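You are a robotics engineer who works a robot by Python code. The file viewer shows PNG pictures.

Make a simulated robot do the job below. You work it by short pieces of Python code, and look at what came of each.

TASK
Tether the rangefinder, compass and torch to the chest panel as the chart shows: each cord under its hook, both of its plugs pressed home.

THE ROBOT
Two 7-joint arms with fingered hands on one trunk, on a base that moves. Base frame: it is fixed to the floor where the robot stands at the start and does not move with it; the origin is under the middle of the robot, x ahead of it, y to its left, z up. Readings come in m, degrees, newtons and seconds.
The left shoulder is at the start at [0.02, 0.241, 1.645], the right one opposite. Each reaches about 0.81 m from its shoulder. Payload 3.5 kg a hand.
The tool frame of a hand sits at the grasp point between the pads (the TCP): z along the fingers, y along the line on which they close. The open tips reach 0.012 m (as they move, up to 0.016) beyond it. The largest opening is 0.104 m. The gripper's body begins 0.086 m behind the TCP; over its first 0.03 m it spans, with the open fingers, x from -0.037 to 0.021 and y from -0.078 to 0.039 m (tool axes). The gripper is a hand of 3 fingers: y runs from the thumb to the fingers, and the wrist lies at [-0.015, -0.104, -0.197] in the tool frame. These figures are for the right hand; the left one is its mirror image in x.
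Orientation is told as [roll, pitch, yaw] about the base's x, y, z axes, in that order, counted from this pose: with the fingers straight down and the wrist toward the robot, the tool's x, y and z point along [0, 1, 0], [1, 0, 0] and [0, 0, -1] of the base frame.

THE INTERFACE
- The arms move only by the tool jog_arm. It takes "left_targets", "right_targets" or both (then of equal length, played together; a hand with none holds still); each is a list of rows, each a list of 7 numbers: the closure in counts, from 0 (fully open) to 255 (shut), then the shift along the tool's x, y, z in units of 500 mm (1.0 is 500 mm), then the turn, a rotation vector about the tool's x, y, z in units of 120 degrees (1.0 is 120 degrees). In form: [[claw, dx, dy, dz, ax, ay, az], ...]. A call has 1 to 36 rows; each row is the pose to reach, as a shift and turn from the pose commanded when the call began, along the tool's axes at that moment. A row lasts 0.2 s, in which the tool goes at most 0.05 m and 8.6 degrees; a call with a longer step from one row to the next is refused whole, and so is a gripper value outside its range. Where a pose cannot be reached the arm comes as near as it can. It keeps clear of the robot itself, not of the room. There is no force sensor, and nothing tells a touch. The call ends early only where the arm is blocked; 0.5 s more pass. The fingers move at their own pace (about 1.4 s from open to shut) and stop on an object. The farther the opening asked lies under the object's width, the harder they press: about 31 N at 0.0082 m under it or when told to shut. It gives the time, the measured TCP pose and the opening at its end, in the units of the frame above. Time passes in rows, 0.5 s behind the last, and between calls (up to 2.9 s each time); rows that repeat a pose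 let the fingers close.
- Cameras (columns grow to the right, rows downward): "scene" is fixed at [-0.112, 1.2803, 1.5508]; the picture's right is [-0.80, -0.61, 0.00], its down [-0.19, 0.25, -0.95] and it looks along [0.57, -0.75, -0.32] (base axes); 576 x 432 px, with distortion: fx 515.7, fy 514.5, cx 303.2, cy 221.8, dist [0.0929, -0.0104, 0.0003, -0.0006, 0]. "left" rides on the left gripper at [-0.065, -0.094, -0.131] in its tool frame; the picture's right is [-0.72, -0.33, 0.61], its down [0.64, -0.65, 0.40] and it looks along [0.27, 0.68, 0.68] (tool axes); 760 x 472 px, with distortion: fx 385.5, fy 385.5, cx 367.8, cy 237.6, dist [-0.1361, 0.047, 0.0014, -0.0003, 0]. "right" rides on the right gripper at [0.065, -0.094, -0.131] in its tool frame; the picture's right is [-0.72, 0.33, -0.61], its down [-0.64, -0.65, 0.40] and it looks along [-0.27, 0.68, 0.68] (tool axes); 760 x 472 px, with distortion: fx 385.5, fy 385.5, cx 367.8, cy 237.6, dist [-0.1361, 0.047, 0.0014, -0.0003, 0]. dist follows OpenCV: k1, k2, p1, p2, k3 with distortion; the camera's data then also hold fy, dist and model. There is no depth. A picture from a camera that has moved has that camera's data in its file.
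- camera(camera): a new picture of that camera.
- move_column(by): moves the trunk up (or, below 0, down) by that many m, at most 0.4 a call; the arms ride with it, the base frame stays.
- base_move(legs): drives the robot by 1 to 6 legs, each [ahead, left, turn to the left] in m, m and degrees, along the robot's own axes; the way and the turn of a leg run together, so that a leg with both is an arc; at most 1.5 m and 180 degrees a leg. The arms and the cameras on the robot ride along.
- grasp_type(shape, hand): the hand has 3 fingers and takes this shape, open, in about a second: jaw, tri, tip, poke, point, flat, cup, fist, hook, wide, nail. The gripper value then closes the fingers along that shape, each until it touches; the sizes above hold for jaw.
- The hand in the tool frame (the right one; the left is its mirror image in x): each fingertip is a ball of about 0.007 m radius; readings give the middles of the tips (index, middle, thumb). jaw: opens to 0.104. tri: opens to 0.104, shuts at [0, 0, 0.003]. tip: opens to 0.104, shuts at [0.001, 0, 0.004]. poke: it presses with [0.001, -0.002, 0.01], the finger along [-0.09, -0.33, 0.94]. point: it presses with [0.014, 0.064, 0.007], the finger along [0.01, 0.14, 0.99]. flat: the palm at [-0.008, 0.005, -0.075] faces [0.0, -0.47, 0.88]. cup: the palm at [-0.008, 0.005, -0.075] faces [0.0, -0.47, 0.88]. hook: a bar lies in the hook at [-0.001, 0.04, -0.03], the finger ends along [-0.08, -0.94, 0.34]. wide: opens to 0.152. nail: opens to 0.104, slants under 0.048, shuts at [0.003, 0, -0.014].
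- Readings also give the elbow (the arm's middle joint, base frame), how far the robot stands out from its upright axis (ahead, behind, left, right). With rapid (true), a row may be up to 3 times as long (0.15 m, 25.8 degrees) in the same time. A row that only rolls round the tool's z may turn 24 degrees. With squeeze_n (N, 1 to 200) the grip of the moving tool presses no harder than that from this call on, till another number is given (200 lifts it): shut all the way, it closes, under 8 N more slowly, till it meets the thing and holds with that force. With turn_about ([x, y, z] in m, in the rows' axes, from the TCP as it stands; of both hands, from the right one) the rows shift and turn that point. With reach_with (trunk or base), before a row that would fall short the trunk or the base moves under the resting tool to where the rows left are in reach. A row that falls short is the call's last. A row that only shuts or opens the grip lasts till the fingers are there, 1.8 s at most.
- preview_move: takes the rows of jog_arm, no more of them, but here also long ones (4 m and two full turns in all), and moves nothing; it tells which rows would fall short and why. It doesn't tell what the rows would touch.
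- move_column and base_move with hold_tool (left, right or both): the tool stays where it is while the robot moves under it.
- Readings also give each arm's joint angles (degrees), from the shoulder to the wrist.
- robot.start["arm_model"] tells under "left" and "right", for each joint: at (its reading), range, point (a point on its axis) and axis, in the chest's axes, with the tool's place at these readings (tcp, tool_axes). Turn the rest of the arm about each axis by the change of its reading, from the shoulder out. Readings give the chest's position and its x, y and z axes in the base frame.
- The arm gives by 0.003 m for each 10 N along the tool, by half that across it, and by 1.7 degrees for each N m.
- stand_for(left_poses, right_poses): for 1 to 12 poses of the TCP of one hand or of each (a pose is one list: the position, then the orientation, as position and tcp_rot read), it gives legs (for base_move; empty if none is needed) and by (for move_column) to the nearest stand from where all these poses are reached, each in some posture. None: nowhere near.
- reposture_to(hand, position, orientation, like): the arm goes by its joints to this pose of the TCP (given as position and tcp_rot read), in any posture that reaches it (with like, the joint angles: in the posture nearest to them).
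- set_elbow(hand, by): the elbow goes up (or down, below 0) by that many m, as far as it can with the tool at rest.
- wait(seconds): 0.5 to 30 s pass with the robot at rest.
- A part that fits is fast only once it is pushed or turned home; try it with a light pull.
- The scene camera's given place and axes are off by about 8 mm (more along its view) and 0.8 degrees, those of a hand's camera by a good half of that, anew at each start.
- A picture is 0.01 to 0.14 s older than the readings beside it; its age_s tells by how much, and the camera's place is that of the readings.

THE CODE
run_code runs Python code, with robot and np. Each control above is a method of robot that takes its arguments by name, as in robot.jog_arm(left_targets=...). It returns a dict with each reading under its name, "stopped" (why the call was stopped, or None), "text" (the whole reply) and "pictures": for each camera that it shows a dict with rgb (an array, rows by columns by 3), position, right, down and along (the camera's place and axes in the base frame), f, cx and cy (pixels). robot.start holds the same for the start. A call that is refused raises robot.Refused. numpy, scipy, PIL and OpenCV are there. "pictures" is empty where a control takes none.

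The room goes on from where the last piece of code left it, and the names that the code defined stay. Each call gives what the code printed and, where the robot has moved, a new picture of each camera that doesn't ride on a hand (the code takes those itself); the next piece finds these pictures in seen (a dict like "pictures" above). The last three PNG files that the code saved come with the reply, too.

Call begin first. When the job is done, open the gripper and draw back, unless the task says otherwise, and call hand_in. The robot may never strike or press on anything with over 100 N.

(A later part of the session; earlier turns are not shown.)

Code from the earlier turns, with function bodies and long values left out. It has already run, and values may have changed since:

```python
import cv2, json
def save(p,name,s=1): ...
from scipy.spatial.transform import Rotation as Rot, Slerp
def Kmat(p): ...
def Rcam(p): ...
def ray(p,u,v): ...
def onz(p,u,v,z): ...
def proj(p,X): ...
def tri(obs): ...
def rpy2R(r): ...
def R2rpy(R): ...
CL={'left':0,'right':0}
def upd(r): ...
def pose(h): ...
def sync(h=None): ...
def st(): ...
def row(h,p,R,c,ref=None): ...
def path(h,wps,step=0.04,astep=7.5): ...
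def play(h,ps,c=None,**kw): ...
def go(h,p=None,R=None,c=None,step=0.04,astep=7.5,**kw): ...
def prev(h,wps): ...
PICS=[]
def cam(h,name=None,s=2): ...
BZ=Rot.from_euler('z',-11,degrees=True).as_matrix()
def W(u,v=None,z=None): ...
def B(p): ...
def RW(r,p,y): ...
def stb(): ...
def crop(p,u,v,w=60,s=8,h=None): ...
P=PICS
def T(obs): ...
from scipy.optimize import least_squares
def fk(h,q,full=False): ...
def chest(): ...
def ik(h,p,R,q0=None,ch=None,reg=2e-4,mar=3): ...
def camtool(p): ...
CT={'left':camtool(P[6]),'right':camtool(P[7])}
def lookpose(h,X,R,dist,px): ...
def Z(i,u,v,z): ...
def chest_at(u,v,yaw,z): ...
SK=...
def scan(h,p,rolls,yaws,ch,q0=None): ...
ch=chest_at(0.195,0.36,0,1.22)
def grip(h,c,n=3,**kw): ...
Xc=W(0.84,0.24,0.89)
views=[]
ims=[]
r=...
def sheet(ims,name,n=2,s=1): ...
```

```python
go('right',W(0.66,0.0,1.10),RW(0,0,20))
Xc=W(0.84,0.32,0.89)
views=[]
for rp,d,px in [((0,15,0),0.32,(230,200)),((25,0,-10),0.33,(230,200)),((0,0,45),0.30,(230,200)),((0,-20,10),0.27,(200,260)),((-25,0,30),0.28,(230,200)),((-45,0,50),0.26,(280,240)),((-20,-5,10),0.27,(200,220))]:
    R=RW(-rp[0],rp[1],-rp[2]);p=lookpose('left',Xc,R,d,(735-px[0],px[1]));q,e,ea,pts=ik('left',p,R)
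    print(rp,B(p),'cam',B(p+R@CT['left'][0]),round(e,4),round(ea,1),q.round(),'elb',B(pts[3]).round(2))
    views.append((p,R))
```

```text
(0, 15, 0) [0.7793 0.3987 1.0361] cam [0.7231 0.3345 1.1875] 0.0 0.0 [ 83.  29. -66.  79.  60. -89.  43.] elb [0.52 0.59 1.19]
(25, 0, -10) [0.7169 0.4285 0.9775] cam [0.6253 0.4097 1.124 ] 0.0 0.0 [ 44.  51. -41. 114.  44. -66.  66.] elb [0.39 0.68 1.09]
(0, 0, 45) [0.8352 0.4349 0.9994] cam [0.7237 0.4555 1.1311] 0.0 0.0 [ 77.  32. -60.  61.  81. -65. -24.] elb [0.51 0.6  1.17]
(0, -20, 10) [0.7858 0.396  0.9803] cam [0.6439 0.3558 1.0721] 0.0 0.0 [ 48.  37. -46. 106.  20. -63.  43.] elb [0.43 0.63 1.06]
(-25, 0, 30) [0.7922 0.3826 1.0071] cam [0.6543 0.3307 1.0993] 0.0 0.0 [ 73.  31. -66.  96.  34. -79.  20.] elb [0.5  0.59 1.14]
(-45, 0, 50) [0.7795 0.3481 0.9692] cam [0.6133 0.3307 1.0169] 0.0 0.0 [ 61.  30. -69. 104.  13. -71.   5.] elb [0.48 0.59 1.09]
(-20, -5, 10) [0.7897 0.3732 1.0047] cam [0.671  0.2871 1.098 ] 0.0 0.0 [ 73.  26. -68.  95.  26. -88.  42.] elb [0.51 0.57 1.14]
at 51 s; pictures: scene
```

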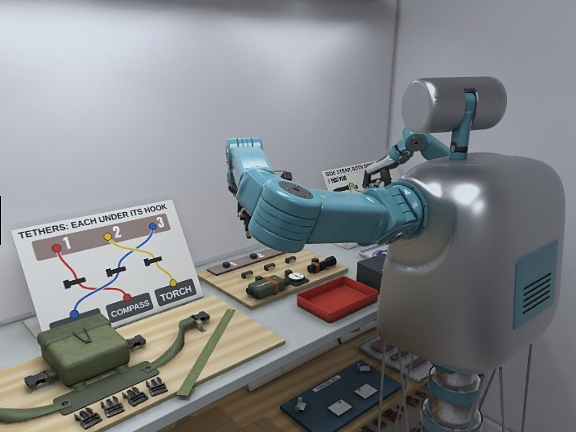

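```python
ims=[]
for i in [0,1,2,3,4,5,6]:
    p,R=views[i]; ok=go('left',p,R); 
    r=upd(robot.wait(seconds=0.5))
    print(B(pose('left')[0]-p),B(r['left_elbow']).round(2),r['left_joint angles'])
    ims.append(cam('left')['rgb'])
    if not ok: break
sheet(ims,'a.png')
```

```text
[-0.0008 -0.001  -0.0011] [0.52 0.57 1.15] [73.8, 23.8, -49.6, 78.9, 47.8, -97.4, 37.4]
pic 17 left
[-0.0018 -0.002  -0.0008] [0.39 0.67 1.07] [39.6, 46.9, -34.8, 114.8, 42.0, -70.0, 62.9]
pic 18 left
[-0.0005 -0.0019 -0.0016] [0.51 0.59 1.14] [71.4, 28.5, -46.5, 61.4, 71.4, -71.0, -25.7]
pic 19 left
[-0.0016 -0.0025 -0.0002] [0.43 0.62 1.05] [46.0, 35.7, -44.2, 106.6, 19.2, -63.6, 40.9]
pic 20 left
[-0.0017 -0.0017 -0.0009] [0.5  0.58 1.11] [65.9, 27.4, -56.6, 96.0, 29.8, -82.5, 13.8]
pic 21 left
[-0.0008 -0.0016 -0.0003] [0.48 0.59 1.09] [62.0, 29.9, -69.8, 104.4, 13.4, -71.0, 6.2]
pic 22 left
[-0.0009 -0.002  -0.0011] [0.5  0.55 1.09] [62.8, 21.0, -54.0, 94.9, 16.8, -92.0, 32.5]
pic 23 left
at 66 s; pictures: scene, a.png
```

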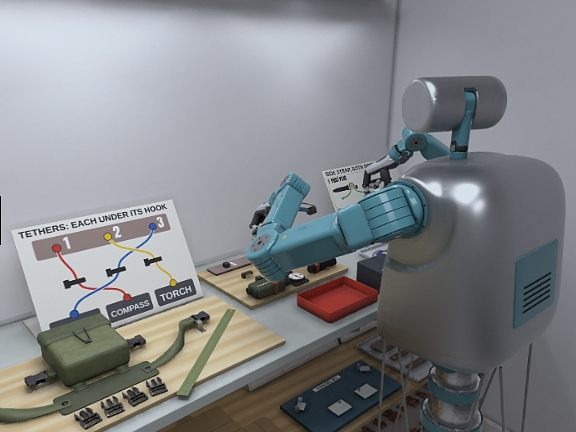

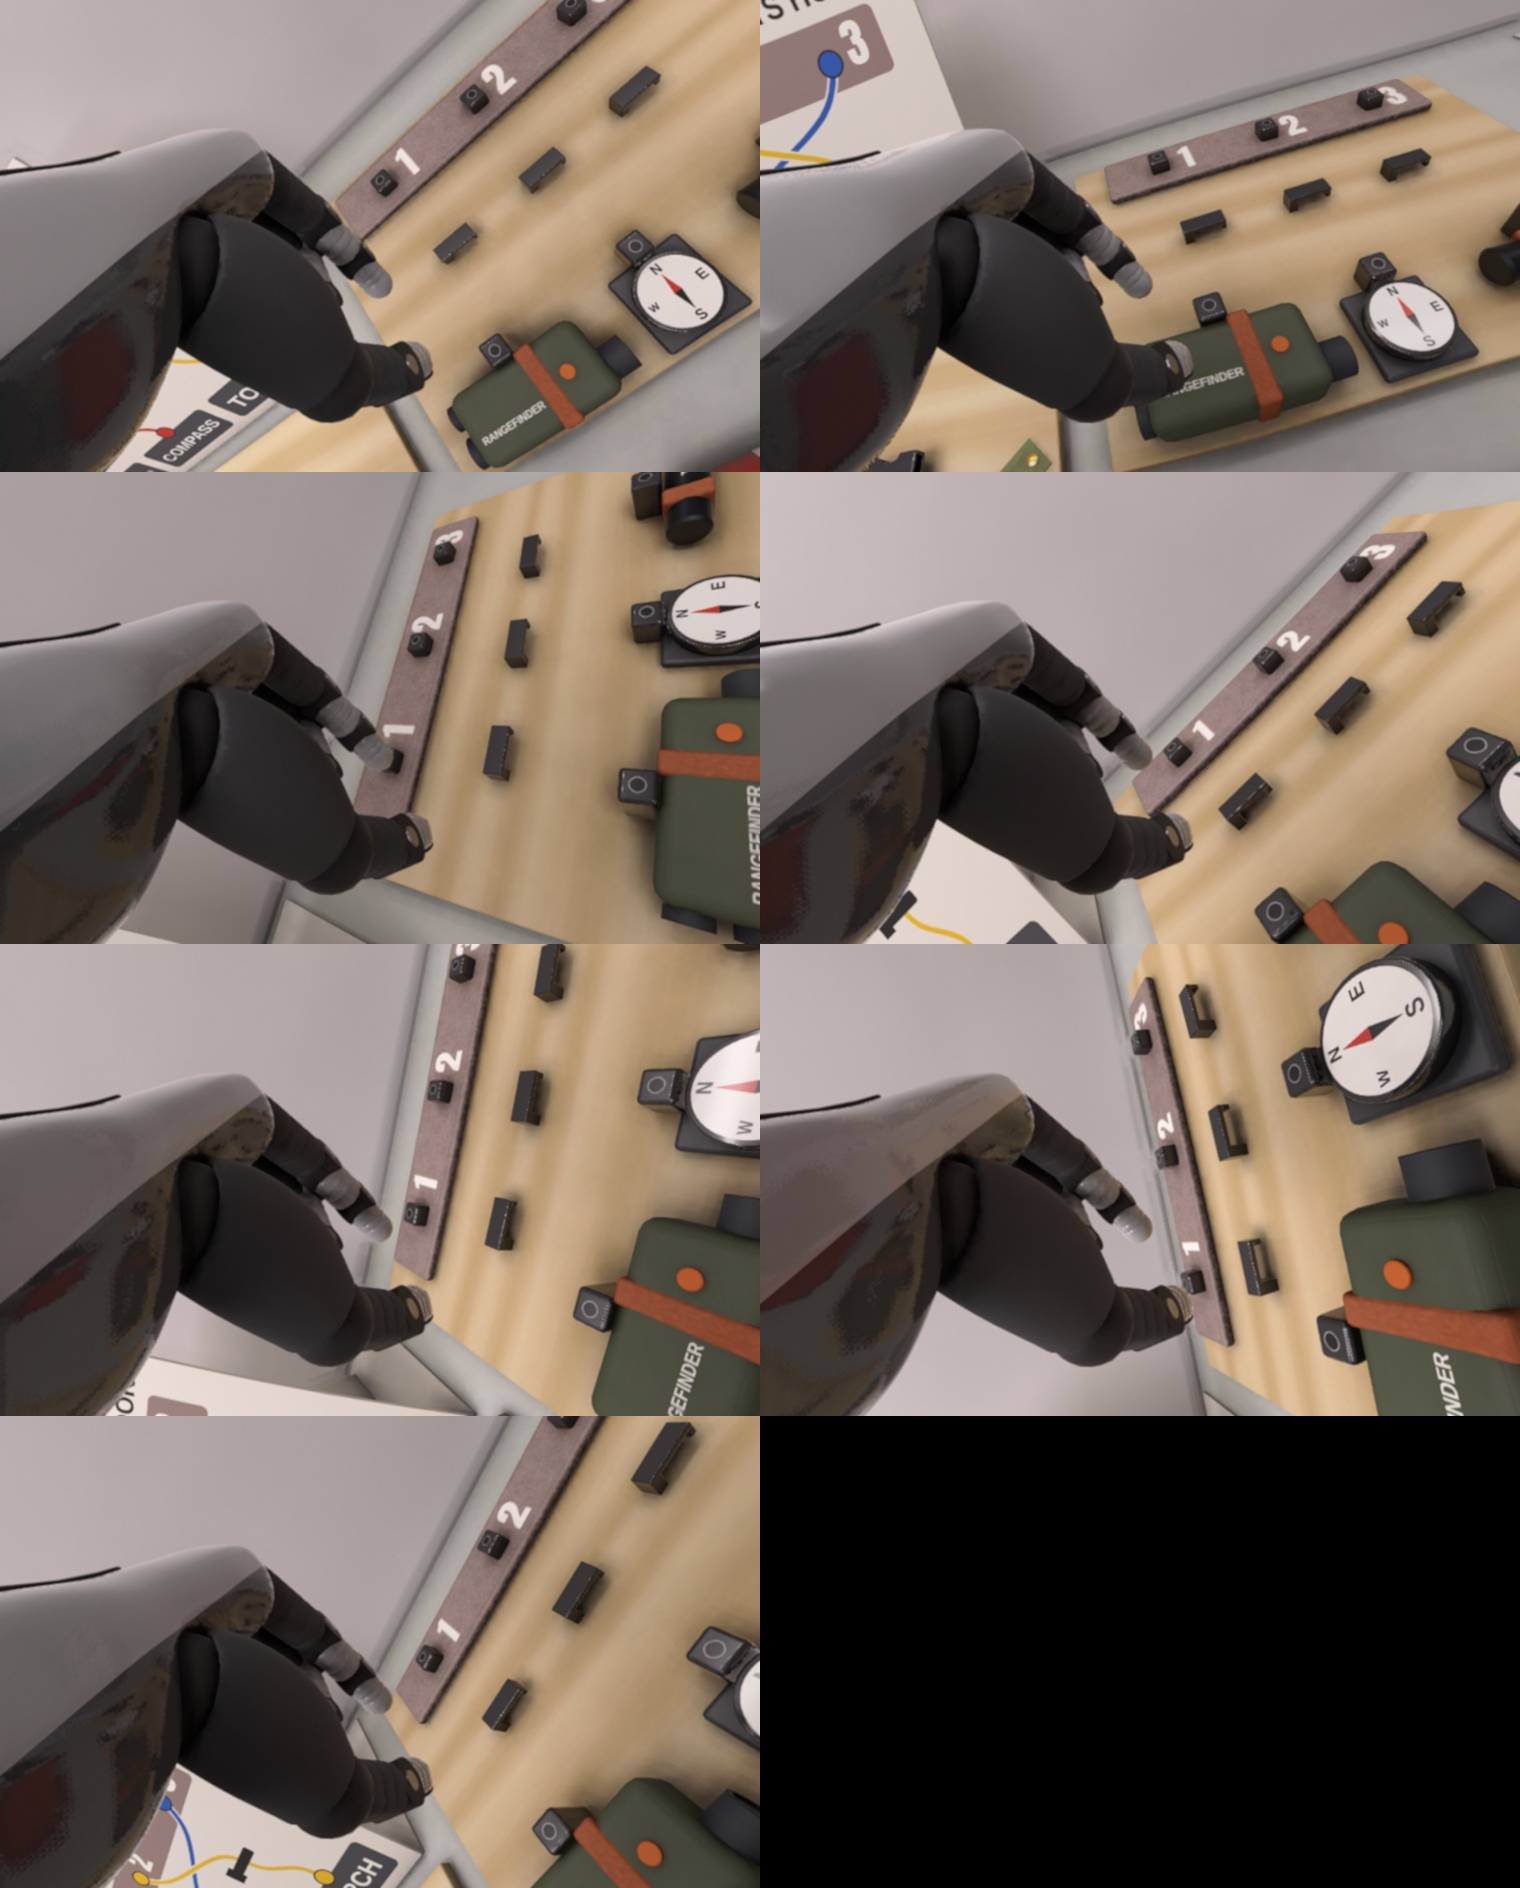

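```python
def rect(p,c,half=0.02,res=0.0002,hv=None):
    hv=hv or half
    n=int(round(half/res));m=int(round(hv/res))
    uu=c[0]-np.arange(-n,n+1)*res;vv=c[1]-np.arange(-m,m+1)*res
    U,V=np.meshgrid(uu,vv,indexing='ij')
    X=np.stack([U,V,np.full_like(U,c[2])],-1).reshape(-1,3)@BZ.T
    Xc=(X-p['position'])@Rcam(p); x=Xc[:,0]/Xc[:,2];y=Xc[:,1]/Xc[:,2];r2=x*x+y*y
    k1,k2,p1,p2,k3=p['dist'];d=1+k1*r2+k2*r2*r2
    xd=x*d+2*p1*x*y+p2*(r2+2*x*x);yd=y*d+p1*(r2+2*y*y)+2*p2*x*y
    mx=(xd*p['f']+p['cx']);my=(yd*p['fy']+p['cy']);mx[Xc[:,2]<=0.01]=-99
    return cv2.remap(p['rgb'],mx.reshape(U.shape).astype('f4'),my.reshape(U.shape).astype('f4'),cv2.INTER_CUBIC)
# initial features from hand-picked pixels
def T1(obs):
    X,e=tri([(P[i],u,v) for i,u,v in obs]); return B(X),e
init={'s1':[(11,110,145),(13,143,87),(14,279,17),(12,295,76)],'s2':[(11,218,176),(13,234,178),(14,302,141),(10,264,93)],'s3':[(11,330,207),(13,327,271),(14,327,260),(10,357,175)],
'co':[(11,109,346),(13,33,272),(14,95,142),(10,107,248)],'to':[(11,280,391),(13,231,438),(14,158,354),(10,249,348)],'rf':[(17,494,349),(18,449,304),(19,637,313),(20,515,439)],
'n1':[(11,140,160),(13,164,121),(14,279,56)],'n2':[(11,246,191),(13,253,212),(14,301,174),(10,286,121)],'n3':[(11,356,222),(13,342,298),(14,325,290),(10,373,198)],
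'cc':[(10,66,295),(11,76,405),(12,25,138)],'btn':[(17,567,371),(18,520,343),(19,729,260),(21,690,335)]}
F={}
for k,o in init.items(): F[k],e=T1(o);print(k,F[k],e)
ids=[4,5,6,7,9]+list(range(10,24))
rows=[np.hstack([rect(P[i],F[k],0.016,0.0004) for i in ids]) for k in F]
save(np.vstack(rows),'a.png',1.2)
```

```text
s1 [0.9378 0.393  0.8827] [0.0034 0.0024 0.0028 0.0018]
s2 [0.9344 0.2797 0.8874] [0.0031 0.0025 0.0007 0.001 ]
s3 [0.9379 0.1699 0.887 ] [0.002  0.0007 0.0009 0.0007]
co [0.7575 0.2773 0.8879] [0.0028 0.0018 0.0011 0.0001]
to [0.7581 0.1624 0.8985] [0.0018 0.0013 0.0006 0.0009]
rf [0.7491 0.3906 0.9007] [0.0021 0.0053 0.0056 0.0023]
n1 [0.9307 0.3571 0.8808] [0.0024 0.0007 0.0019]
n2 [0.9349 0.2507 0.8781] [0.0021 0.0003 0.0018 0.0011]
n3 [0.9367 0.1423 0.8789] [0.0019 0.0014 0.0007 0.0006]
cc [0.7201 0.276  0.8817] [0.0002 0.001  0.0009]
btn [0.7098 0.3608 0.9046] [0.0037 0.0051 0.0045 0.0041]
at 66 s; pictures: a.png
```

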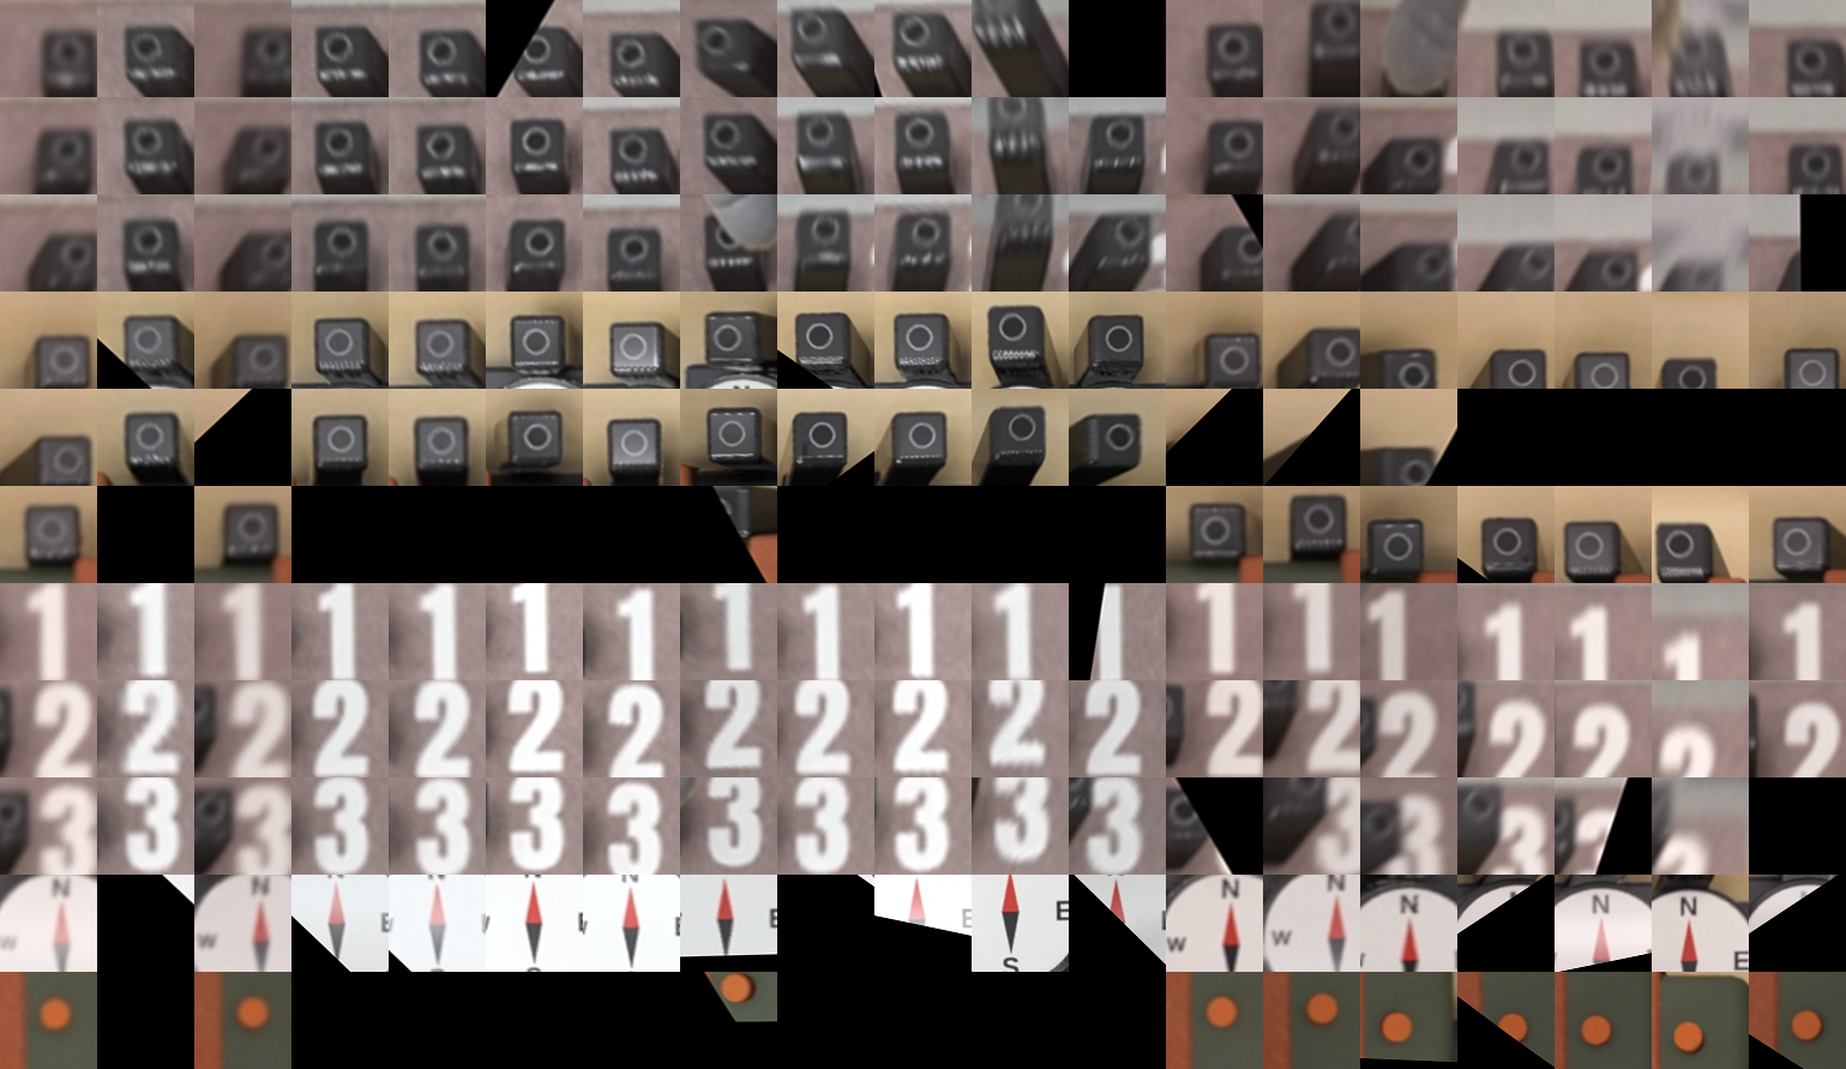

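```python
RES=0.0002
def gray(a): return cv2.cvtColor(a,cv2.COLOR_RGB2GRAY).astype('f4')
def ringT(r=0.0042,w=0.0006,half=0.006):
    n=int(round(half/RES));y,x=np.mgrid[-n:n+1,-n:n+1]*RES;d=np.hypot(x,y)
    return np.exp(-0.5*((d-r)/w)**2).astype('f4')
TM={k:ringT() for k in ['s1','s2','s3','co','to','rf']}
for k in ['n1','n2','n3']: TM[k]=gray(rect(P[10 if k!='n1' else 11],F[k],0.019,RES,0.011))
TM['cc']=gray(rect(P[10],F['cc'],0.014,RES,0.007))
TM['btn']=gray(rect(P[17],F['btn'],0.007,RES))
def match(p,k,srch=0.012,c=None):
    t=TM[k];c=F[k] if c is None else c
    hu=(t.shape[0]//2)*RES;hv=(t.shape[1]//2)*RES
    rgb=rect(p,c,hu+srch,RES,hv+srch);g=gray(rgb)
    m=cv2.matchTemplate(g,t,cv2.TM_CCOEFF_NORMED);m[~np.isfinite(m)]=0
    i,j=np.unravel_index(np.argmax(m),m.shape);n=m.shape[0]//2
    if i in(0,m.shape[0]-1) or j in (0,m.shape[1]-1): return None,0
    sub=rgb[i:i+t.shape[0],j:j+t.shape[1]]
    if (sub.sum(2)==0).mean()>0.01: return None,0
    X=np.array([c[0]-(i-n)*RES,c[1]-(j-m.shape[1]//2)*RES,c[2]])
    return proj(p,W(X))[0],m[i,j]
HE={'left':np.zeros(6),'right':np.zeros(6)}
def corr(p,he=None,d=None):
    he=HE[p['hand']] if he is None else he
    raw=p.get('raw',p); Rc=Rcam(raw); pos=raw['position']+Rc@he[:3]; R2=Rc@Rot.from_rotvec(he[3:]).as_matrix()
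    if d is not None:
        tp=p['tcp'][0];dR=Rot.from_rotvec(d[3:]).as_matrix();pos=tp+dR@(pos-tp)+d[:3];R2=dR@R2
    q=dict(p);q['raw']=raw;q['position']=pos;q['right'],q['down'],q['along']=R2.T;return q
def BA(obs,ids,sp=0.0007,sa=0.0015):
    ks=list(F);nk=len(ks)
    def un(x): return {'left':x[:6],'right':x[6:12]},x[12:12+3*nk].reshape(-1,3),x[12+3*nk:].reshape(-1,6)
    by={i:[(ks.index(k),uv) for (j,k),uv in obs.items() if j==i] for i in ids}
    def f(x):
        he,X,D=un(x);r=[]
        for n,i in enumerate(ids):
            if by[i]:
                q=corr(P[i],he[P[i]['hand']],D[n]);r.append(((proj(q,X[[a for a,_ in by[i]]]@BZ.T)-np.array([b for _,b in by[i]]))/0.35).ravel())
        return np.r_[np.concatenate(r),(D/np.array([sp]*3+[sa]*3)).ravel(),x[:12]/np.array(([0.005]*3+[0.01]*3)*2)]
    x0=np.r_[HE['left'],HE['right'],np.array([F[k] for k in ks]).ravel(),np.zeros(6*len(ids))]
    s=least_squares(f,x0,loss='soft_l1',f_scale=2,x_scale=0.001,max_nfev=30)
    he,X,D=un(s.x);n=2*len(obs);r=f(s.x)[:n]*0.35
    print('rms px',np.sqrt((r**2).mean()),'med',np.median(abs(r)),'n',len(obs),'D rms',np.sqrt((D**2).mean(0)))
    return he,dict(zip(ks,X)),dict(zip(ids,D))
obs={}
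for i in ids:
    for k in F:
        uv,sc_=match(P[i],k)
        if uv is not None and sc_>(0.55 if TM[k].shape==(61,61) else 0.8): obs[(i,k)]=uv
he,F2,D=BA(obs,ids);HE.update(he);F.update(F2)
obs={}
for i in ids:
    q=corr(P[i],d=D[i])
    for k in F:
        uv,sc_=match(q,k,0.003)
        if uv is not None and sc_>(0.45 if TM[k].shape==(61,61) else 0.8): obs[(i,k)]=uv
he,F2,D=BA(obs,ids);HE.update(he);F.update(F2)
print(HE);print(F)
for i in ids: print(i,(D[i][:3]*1000).round(1),np.degrees(D[i][3:]).round(2))
Q={i:corr(P[i],d=D[i]) for i in ids}
rows=[np.hstack([rect(Q[i],F[k],0.016,0.0004) for i in ids]) for k in F]
save(np.vstack(rows),'a.png',1.2)
```

```text
rms px 0.25361618922113893 med 0.06452146364813416 n 142 D rms [0.0005 0.0006 0.0002 0.0004 0.0005 0.0007]
rms px 0.2414679424932139 med 0.056682773141574216 n 154 D rms [0.0005 0.0006 0.0002 0.0005 0.0006 0.0007]
{'left': array([-0.0048,  0.0009,  0.013 , -0.0023,  0.0021, -0.0045]), 'right': array([-0.001 , -0.0008,  0.    ,  0.0013, -0.0032,  0.0059])}
{'s1': array([0.9333, 0.3915, 0.8894]), 's2': array([0.9345, 0.2814, 0.8894]), 's3': array([0.9356, 0.1714, 0.8894]), 'co': array([0.7569, 0.2796, 0.8898]), 'to': array([0.758 , 0.1644, 0.898 ]), 'rf': array([0.7558, 0.3948, 0.9035]), 'n1': array([0.9399, 0.3654, 0.8757]), 'n2': array([0.9365, 0.2537, 0.8757]), 'n3': array([0.9379, 0.1443, 0.8759]), 'cc': array([0.7203, 0.279 , 0.8835]), 'btn': array([0.7168, 0.3668, 0.903 ])}
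4 [-0.1 -0.5  0.1] [-0.02  0.05 -0.08]
5 [-0.9  0.1 -0.2] [ 0.03  0.06 -0.01]
6 [-0.4 -0.4 -0.1] [-0.01  0.04 -0.08]
7 [-0.  -0.3 -0. ] [-0.01 -0.01 -0.02]
9 [0.5 0.2 0.1] [ 0.03 -0.05  0.03]
10 [-0.2  0.5 -0.1] [0.02 0.   0.04]
11 [0.9 0.2 0.2] [ 0.01 -0.02 -0.04]
12 [0.2 0.8 0.1] [0.03 0.04 0.02]
13 [-1.1 -1.3 -0. ] [-0.04  0.03 -0.06]
14 [ 0.3 -0.4  0.2] [-0.05 -0.01  0.02]
15 [ 0.1  0.2 -0.7] [ 0.04 -0.02 -0.  ]
16 [-0.2 -0.1  0.2] [-0.01  0.01  0.01]
17 [-0.6  0.1  0. ] [0.   0.03 0.01]
18 [ 0.1  0.4 -0.2] [ 0.01 -0.03  0.07]
19 [0.  0.3 0.2] [-0.03 -0.    0.03]
20 [ 0.7  0.7 -0. ] [0.06 0.01 0.  ]
21 [ 0.2 -1.5 -0. ] [-0.02  0.01 -0.04]
22 [ 0.1  0.4 -0.4] [-0.05 -0.06  0.05]
23 [0.3 0.2 0.4] [-0.02 -0.02  0.02]
at 66 s; pictures: a.png
```

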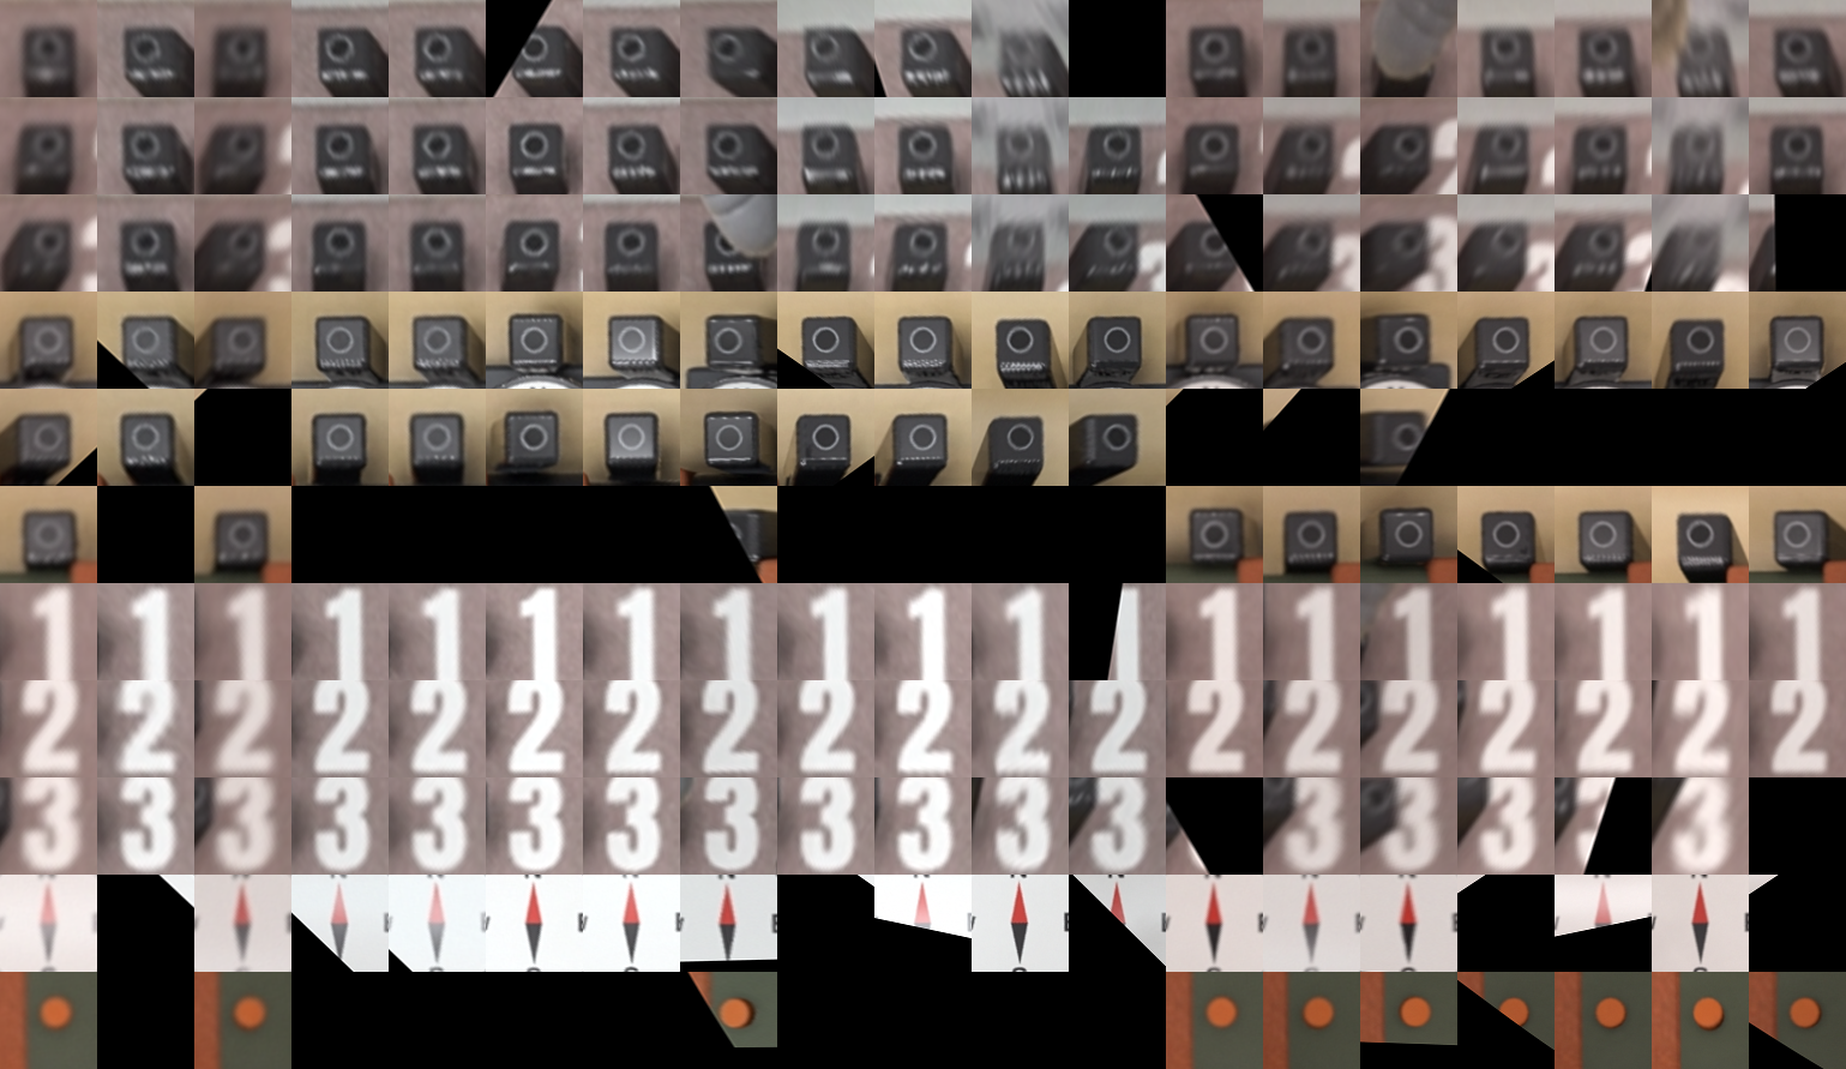

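```python
def vrect(p,u,v0,z0,hv=0.03,hz=0.02,res=0.0001):
    vv=v0-np.arange(-hv,hv,res);zz=z0-np.arange(-hz,hz,res)
    Zz,V=np.meshgrid(zz,vv,indexing='ij');X=np.stack([np.full_like(V,u),V,Zz],-1).reshape(-1,3)@BZ.T
    uv=proj(p,X).reshape(V.shape+(2,)).astype('f4');return cv2.remap(p['rgb'],uv[...,0],uv[...,1],cv2.INTER_CUBIC)
def grid(im,c,res,step=0.01,col=(0,255,255)):
    im=im.copy();n,m=im.shape[0]//2,im.shape[1]//2
    for k in range(int(np.ceil((c[0]-n*res)/step)),int((c[0]+n*res)/step)+1):
        y=int(round(n-(k*step-c[0])/res));ov=im.copy();cv2.line(ov,(0,y),(im.shape[1],y),col,1);im=cv2.addWeighted(im,.7,ov,.3,0);cv2.putText(im,'%.3f'%(k*step),(2,y-2),0,0.4,(255,0,0),1)
    for k in range(int(np.ceil((c[1]-m*res)/step)),int((c[1]+m*res)/step)+1):
        x=int(round(m-(k*step-c[1])/res));ov=im.copy();cv2.line(ov,(x,0),(x,im.shape[0]),col,1);im=cv2.addWeighted(im,.7,ov,.3,0);cv2.putText(im,'%.2f'%(k*step),(x+2,12),0,0.4,(255,0,0),1)
    return im
def TQ(obs):
    X,e=tri([(Q[i],u,v) for i,u,v in obs]); return B(X),e
print(TQ([(10,189,160),(11,169,250),(13,151,213),(17,541,167),(18,546,189)]))
c=np.array([0.858,0.28,0.885])
save(np.vstack([grid(rect(Q[i],c,0.025,0.0002,0.15),c,0.0002) for i in [10,11,17,13]]),'a.png')
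a=np.hstack([np.array(crop(Q[15],285,170,70,8)[0]),np.array(crop(Q[15],257,303,70,8)[0]),np.array(crop(Q[22],468,188,70,8)[0])])
b=np.hstack([np.array(crop(Q[13],53,122,70,8)[0]),np.array(crop(Q[13],150,218,70,8)[0]),np.array(crop(Q[11],64,222,70,8)[0])])
save(np.vstack([a,b]),'b.png')
```

```text
(array([0.8461, 0.285 , 0.8796]), array([0.0003, 0.0019, 0.0021, 0.0006, 0.0001]))
at 66 s; pictures: a.png, b.png
```

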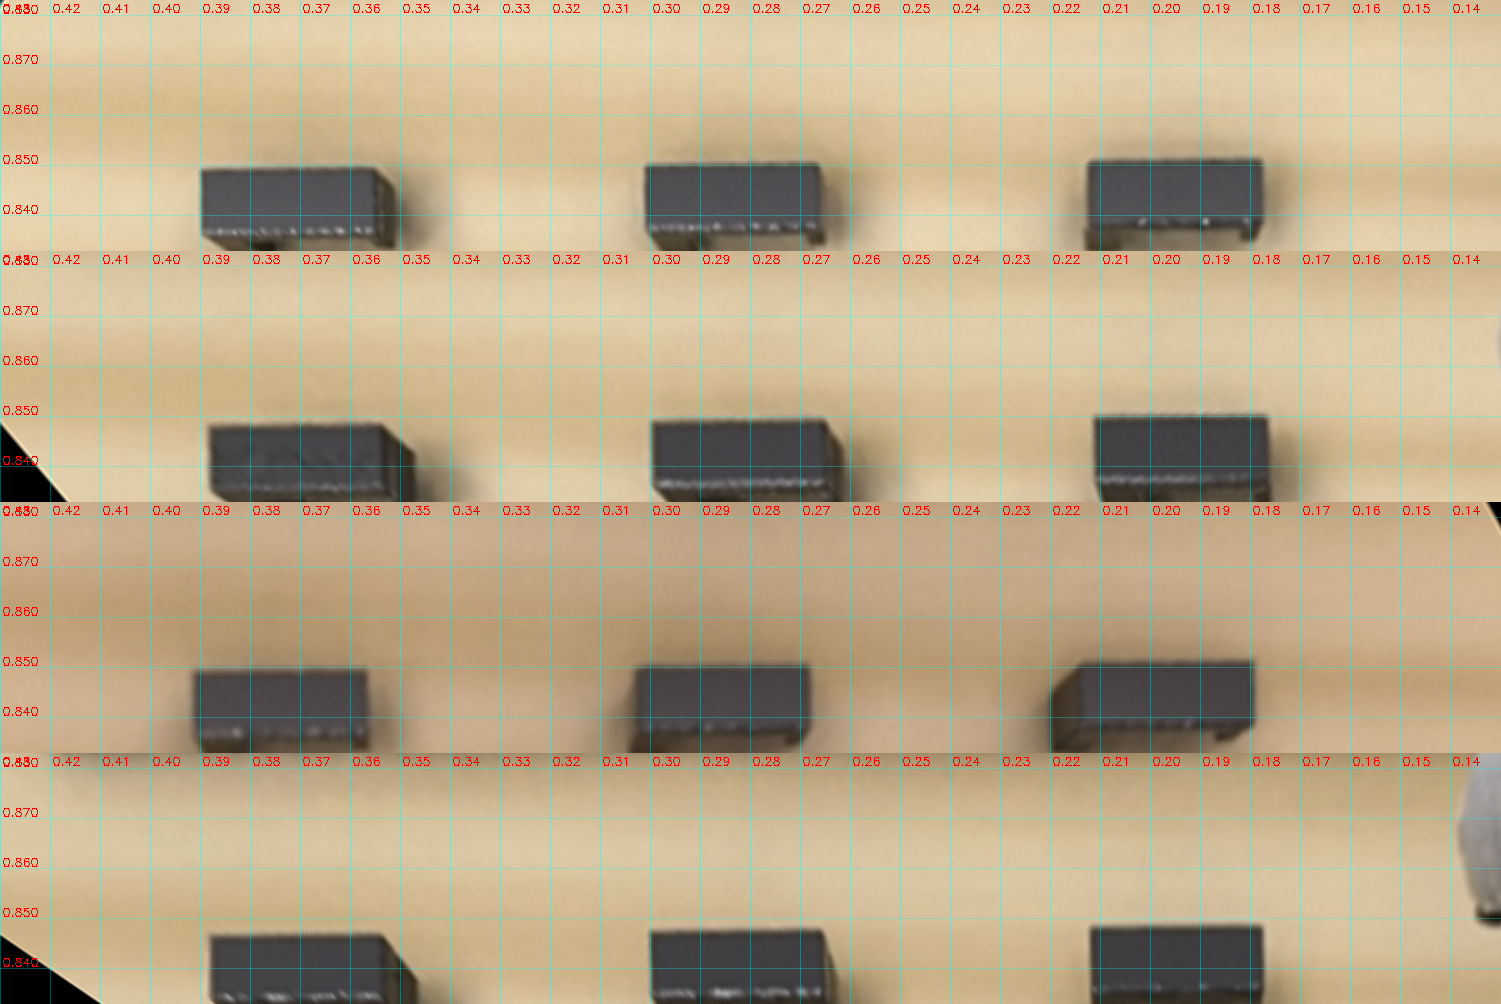

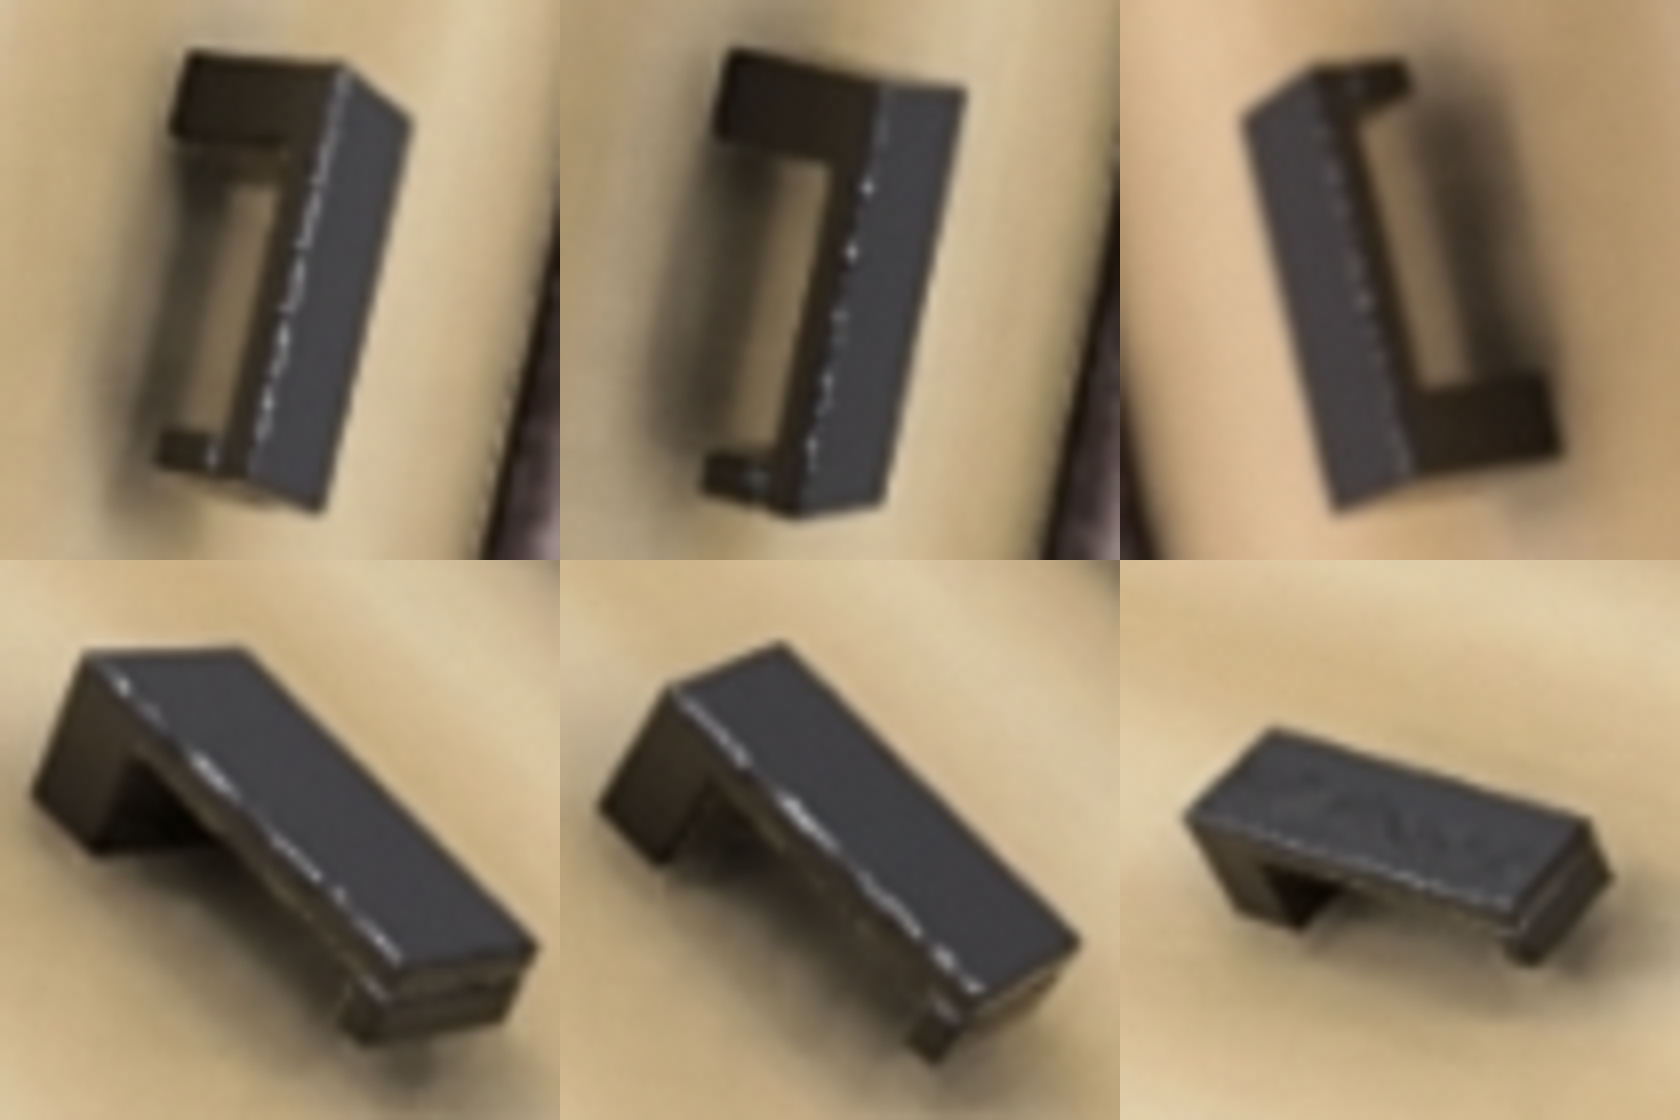

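```python
print(TQ([(10,189,160),(11,169,250),(13,151,213)]))
def cp_(i,u,v,w,s,x,y): return (i,int(round(u-w/2))+(x+.5)/s-.5,int(round(v-w/2))+(y+.5)/s-.5)
def TC(L): return TQ(L)
print('post bottom front-left',TQ([cp_(15,285,170,70,8,188,50),cp_(22,468,188,70,8,1565-1120,457),cp_(13,150,218,70,8,598-560,805-560)]))
print('top front-left',TQ([cp_(15,285,170,70,8,342,62),cp_(22,468,188,70,8,1417-1120,478),cp_(13,150,218,70,8,668-560,686-560)]))
print('top back-right',TQ([cp_(15,285,170,70,8,323,517),cp_(22,468,188,70,8,1242-1120,120),cp_(13,150,218,70,8,1083-560,940-560)]))
print('lip bottom front-right',TQ([cp_(15,285,170,70,8,155,463),cp_(22,468,188,70,8,1405-1120,58),cp_(13,150,218,70,8,935-560,1065-560)]))
c=np.array([0.875,0.285])
save(np.vstack([grid(vrect(Q[i],0.8405,0.285,0.875,0.03,0.015,0.00005),c,0.00005,0.005) for i in [15,22]]),'a.png')
c=np.array([0.82,0.28,0.869])
save(np.hstack([grid(rect(Q[i],c,0.19,0.0005,0.22),c,0.0005,0.02) for i in [4,9]]),'b.png')
```

```text
(array([0.8476, 0.286 , 0.8773]), array([0.0004, 0.0018, 0.002 ]))
post bottom front-left (array([0.8392, 0.3021, 0.8656]), array([0.0001, 0.0001, 0.0002]))
top front-left (array([0.8389, 0.3021, 0.8805]), array([0.0002, 0.0004, 0.0003]))
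top back-right (array([0.8529, 0.2671, 0.8803]), array([0.0003, 0.0002, 0.0002]))
lip bottom front-right (array([0.8398, 0.2669, 0.8715]), array([0.0001, 0.0001, 0.0001]))
at 66 s; pictures: a.png, b.png
```

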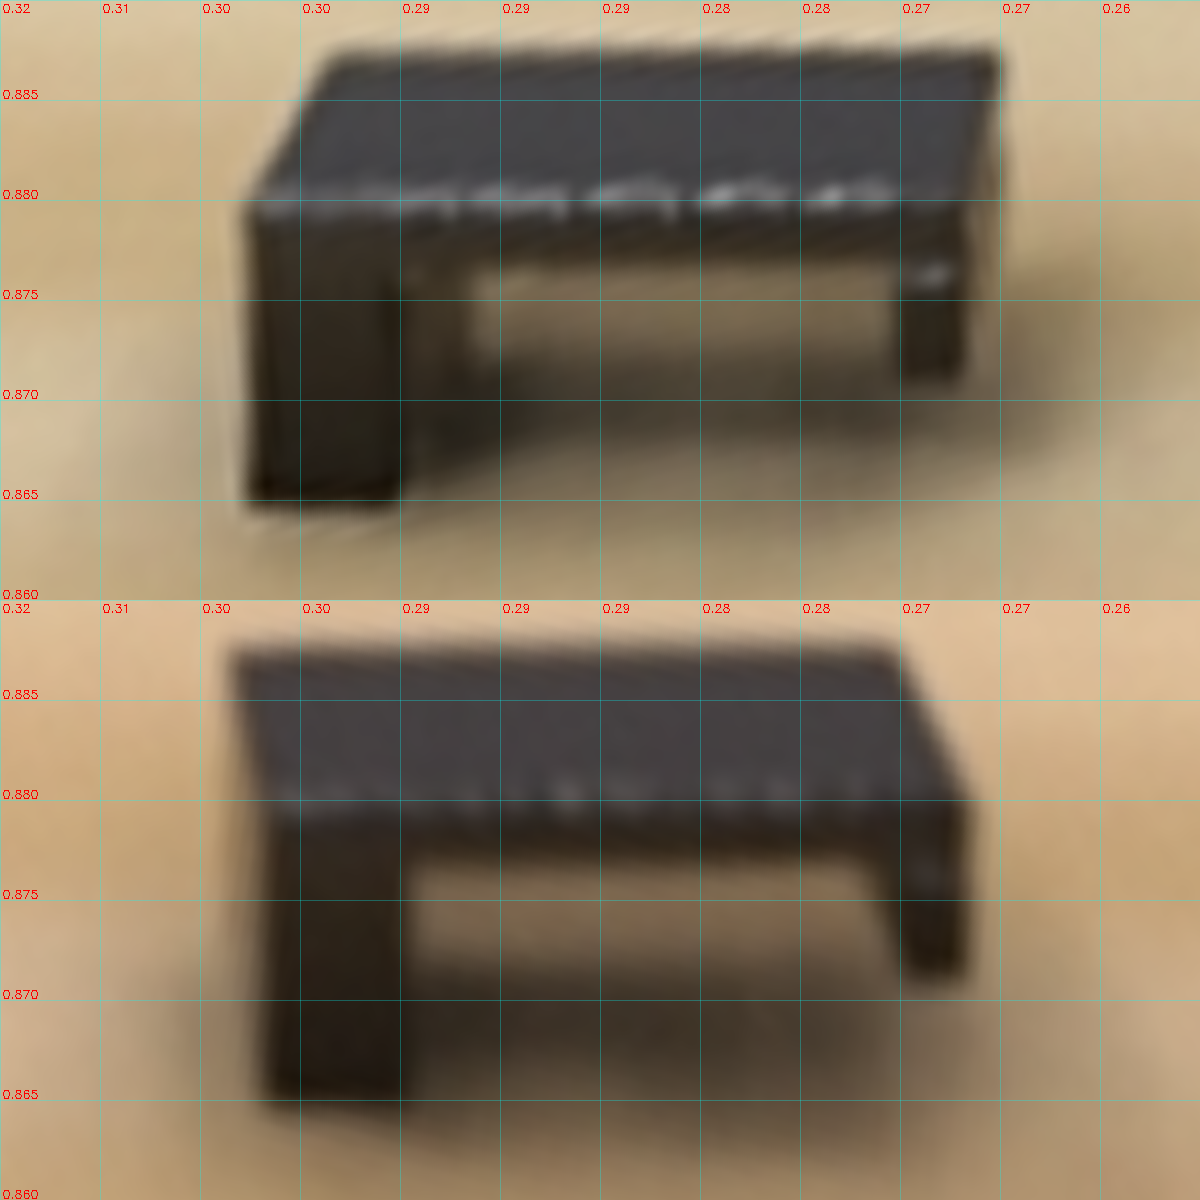

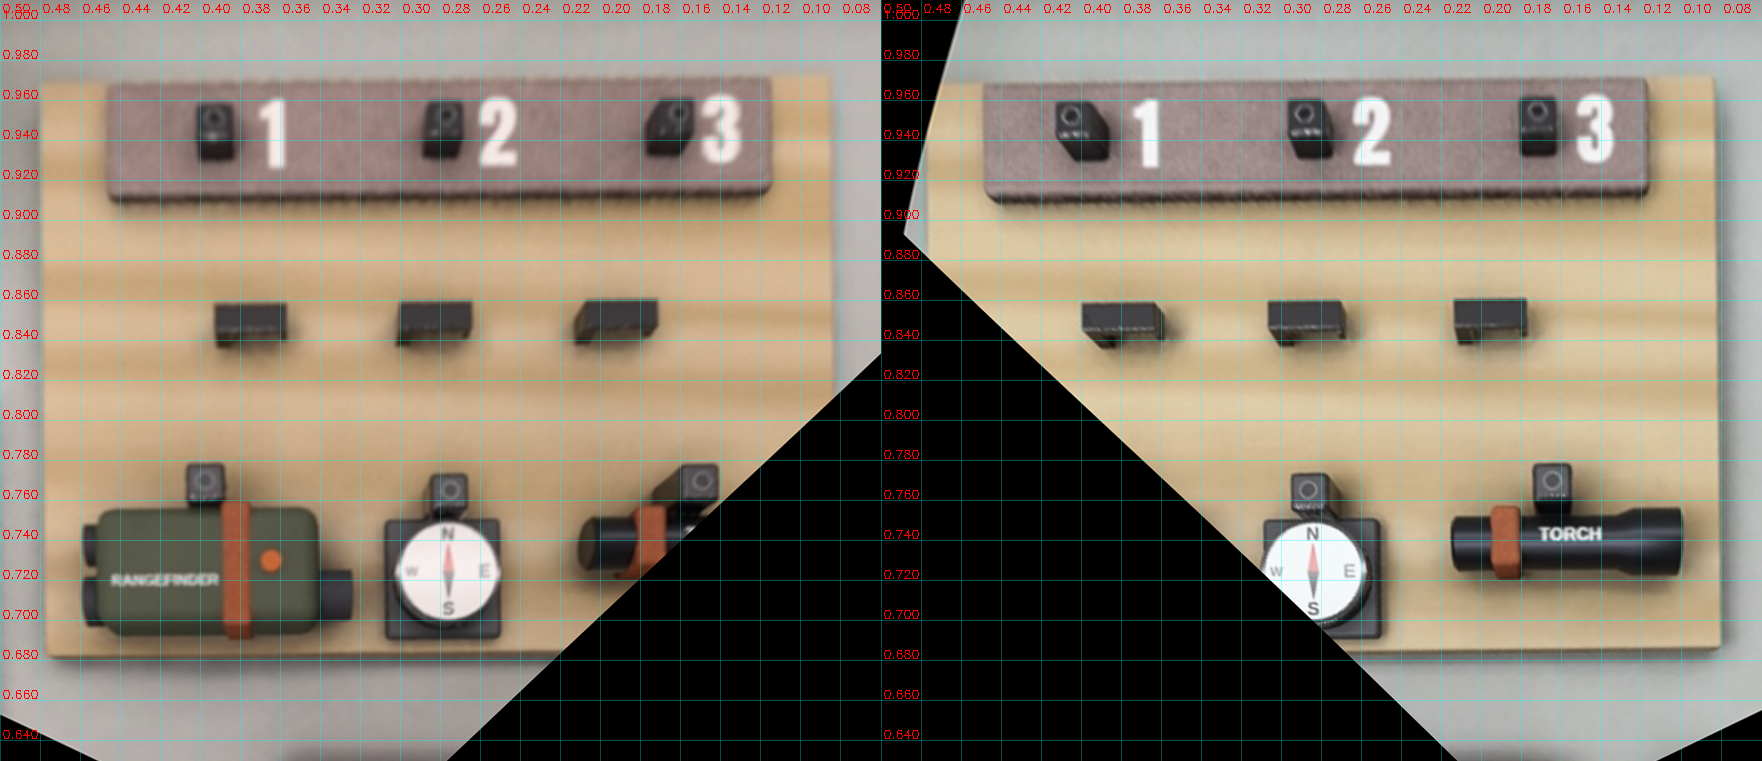

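```python
_cam=cam
def cam(h,name=None,s=2):
    p=_cam(h,name,s)
    if h!='scene':
        p=corr(p);PICS[p['id']]=p
    return p
for i in range(len(PICS)):
    PICS[i]=Q[i] if i in Q else corr(PICS[i])
go('left',W(0.66,0.50,1.10),RW(0,0,-20))
Xc=W(0.60,-0.16,0.86)
views=[]
for rp,d,px in [((0,10,-40),0.32,(230,220)),((30,0,-20),0.33,(230,220)),((0,0,-70),0.33,(230,220)),((20,20,-10),0.3,(230,220))]:
    R=RW(*rp);p=lookpose('right',Xc,R,d,px);q,e,ea,pts=ik('right',p,R)
    print(rp,B(p),'cam',B(p+R@CT['right'][0]),round(e,4),round(ea,1),q.round(),'elb',B(pts[3]).round(2))
    views.append((p,R))
stb()
```

```text
(0, 10, -40) [ 0.5069 -0.1745  1.0061] cam [ 0.4956 -0.0803  1.1518] 0.0078 2.4 [ 59.  99. -60. 141.  63. -80.  88.] elb [ 0.24 -0.32  1.26]
(30, 0, -20) [ 0.4683 -0.2528  0.9469] cam [ 0.3771 -0.2298  1.0931] 0.0 0.0 [ 36. 120. -89. 120.  55.  17.  69.] elb [ 0.19 -0.29  1.35]
(0, 0, -70) [ 0.5017 -0.0978  1.0014] cam [0.5307 0.0122 1.1328] 0.0193 6.0 [ 107.   59. -113.  141.   72. -112.  152.] elb [ 0.43 -0.26  1.26]
(20, 20, -10) [ 0.5408 -0.2573  0.966 ] cam [ 0.5061 -0.235   1.1349] 0.0 0.0 [ 58. 102. -72. 104. 107. -49.  16.] elb [ 0.23 -0.32  1.27]
left B [0.6601 0.4981 1.0984] [ -0.1  -0.1 -20.2] gap 0.026 tip q [51.3, 51.9, -19.8, 121.2, 63.9, -95.9, 22.2] elb [0.401 0.696 1.12 ]
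right B [ 0.6588 -0.0007  1.0993] [-0.3 -0.2 19.8] gap 0.0258 tip q [62.3, 51.5, -35.7, 124.0, 62.7, -93.5, 34.2] elb [ 0.429 -0.24   1.145]
t 68.1 base [0.1931 0.2231] 0.1 chest [0.2286 0.2224 1.2388] [0.9769, -0.1882, -0.1015] [-0.334, 0.42] [0.516, 0.24, 0.55, 0.542]
at 68 s; pictures: scene
```

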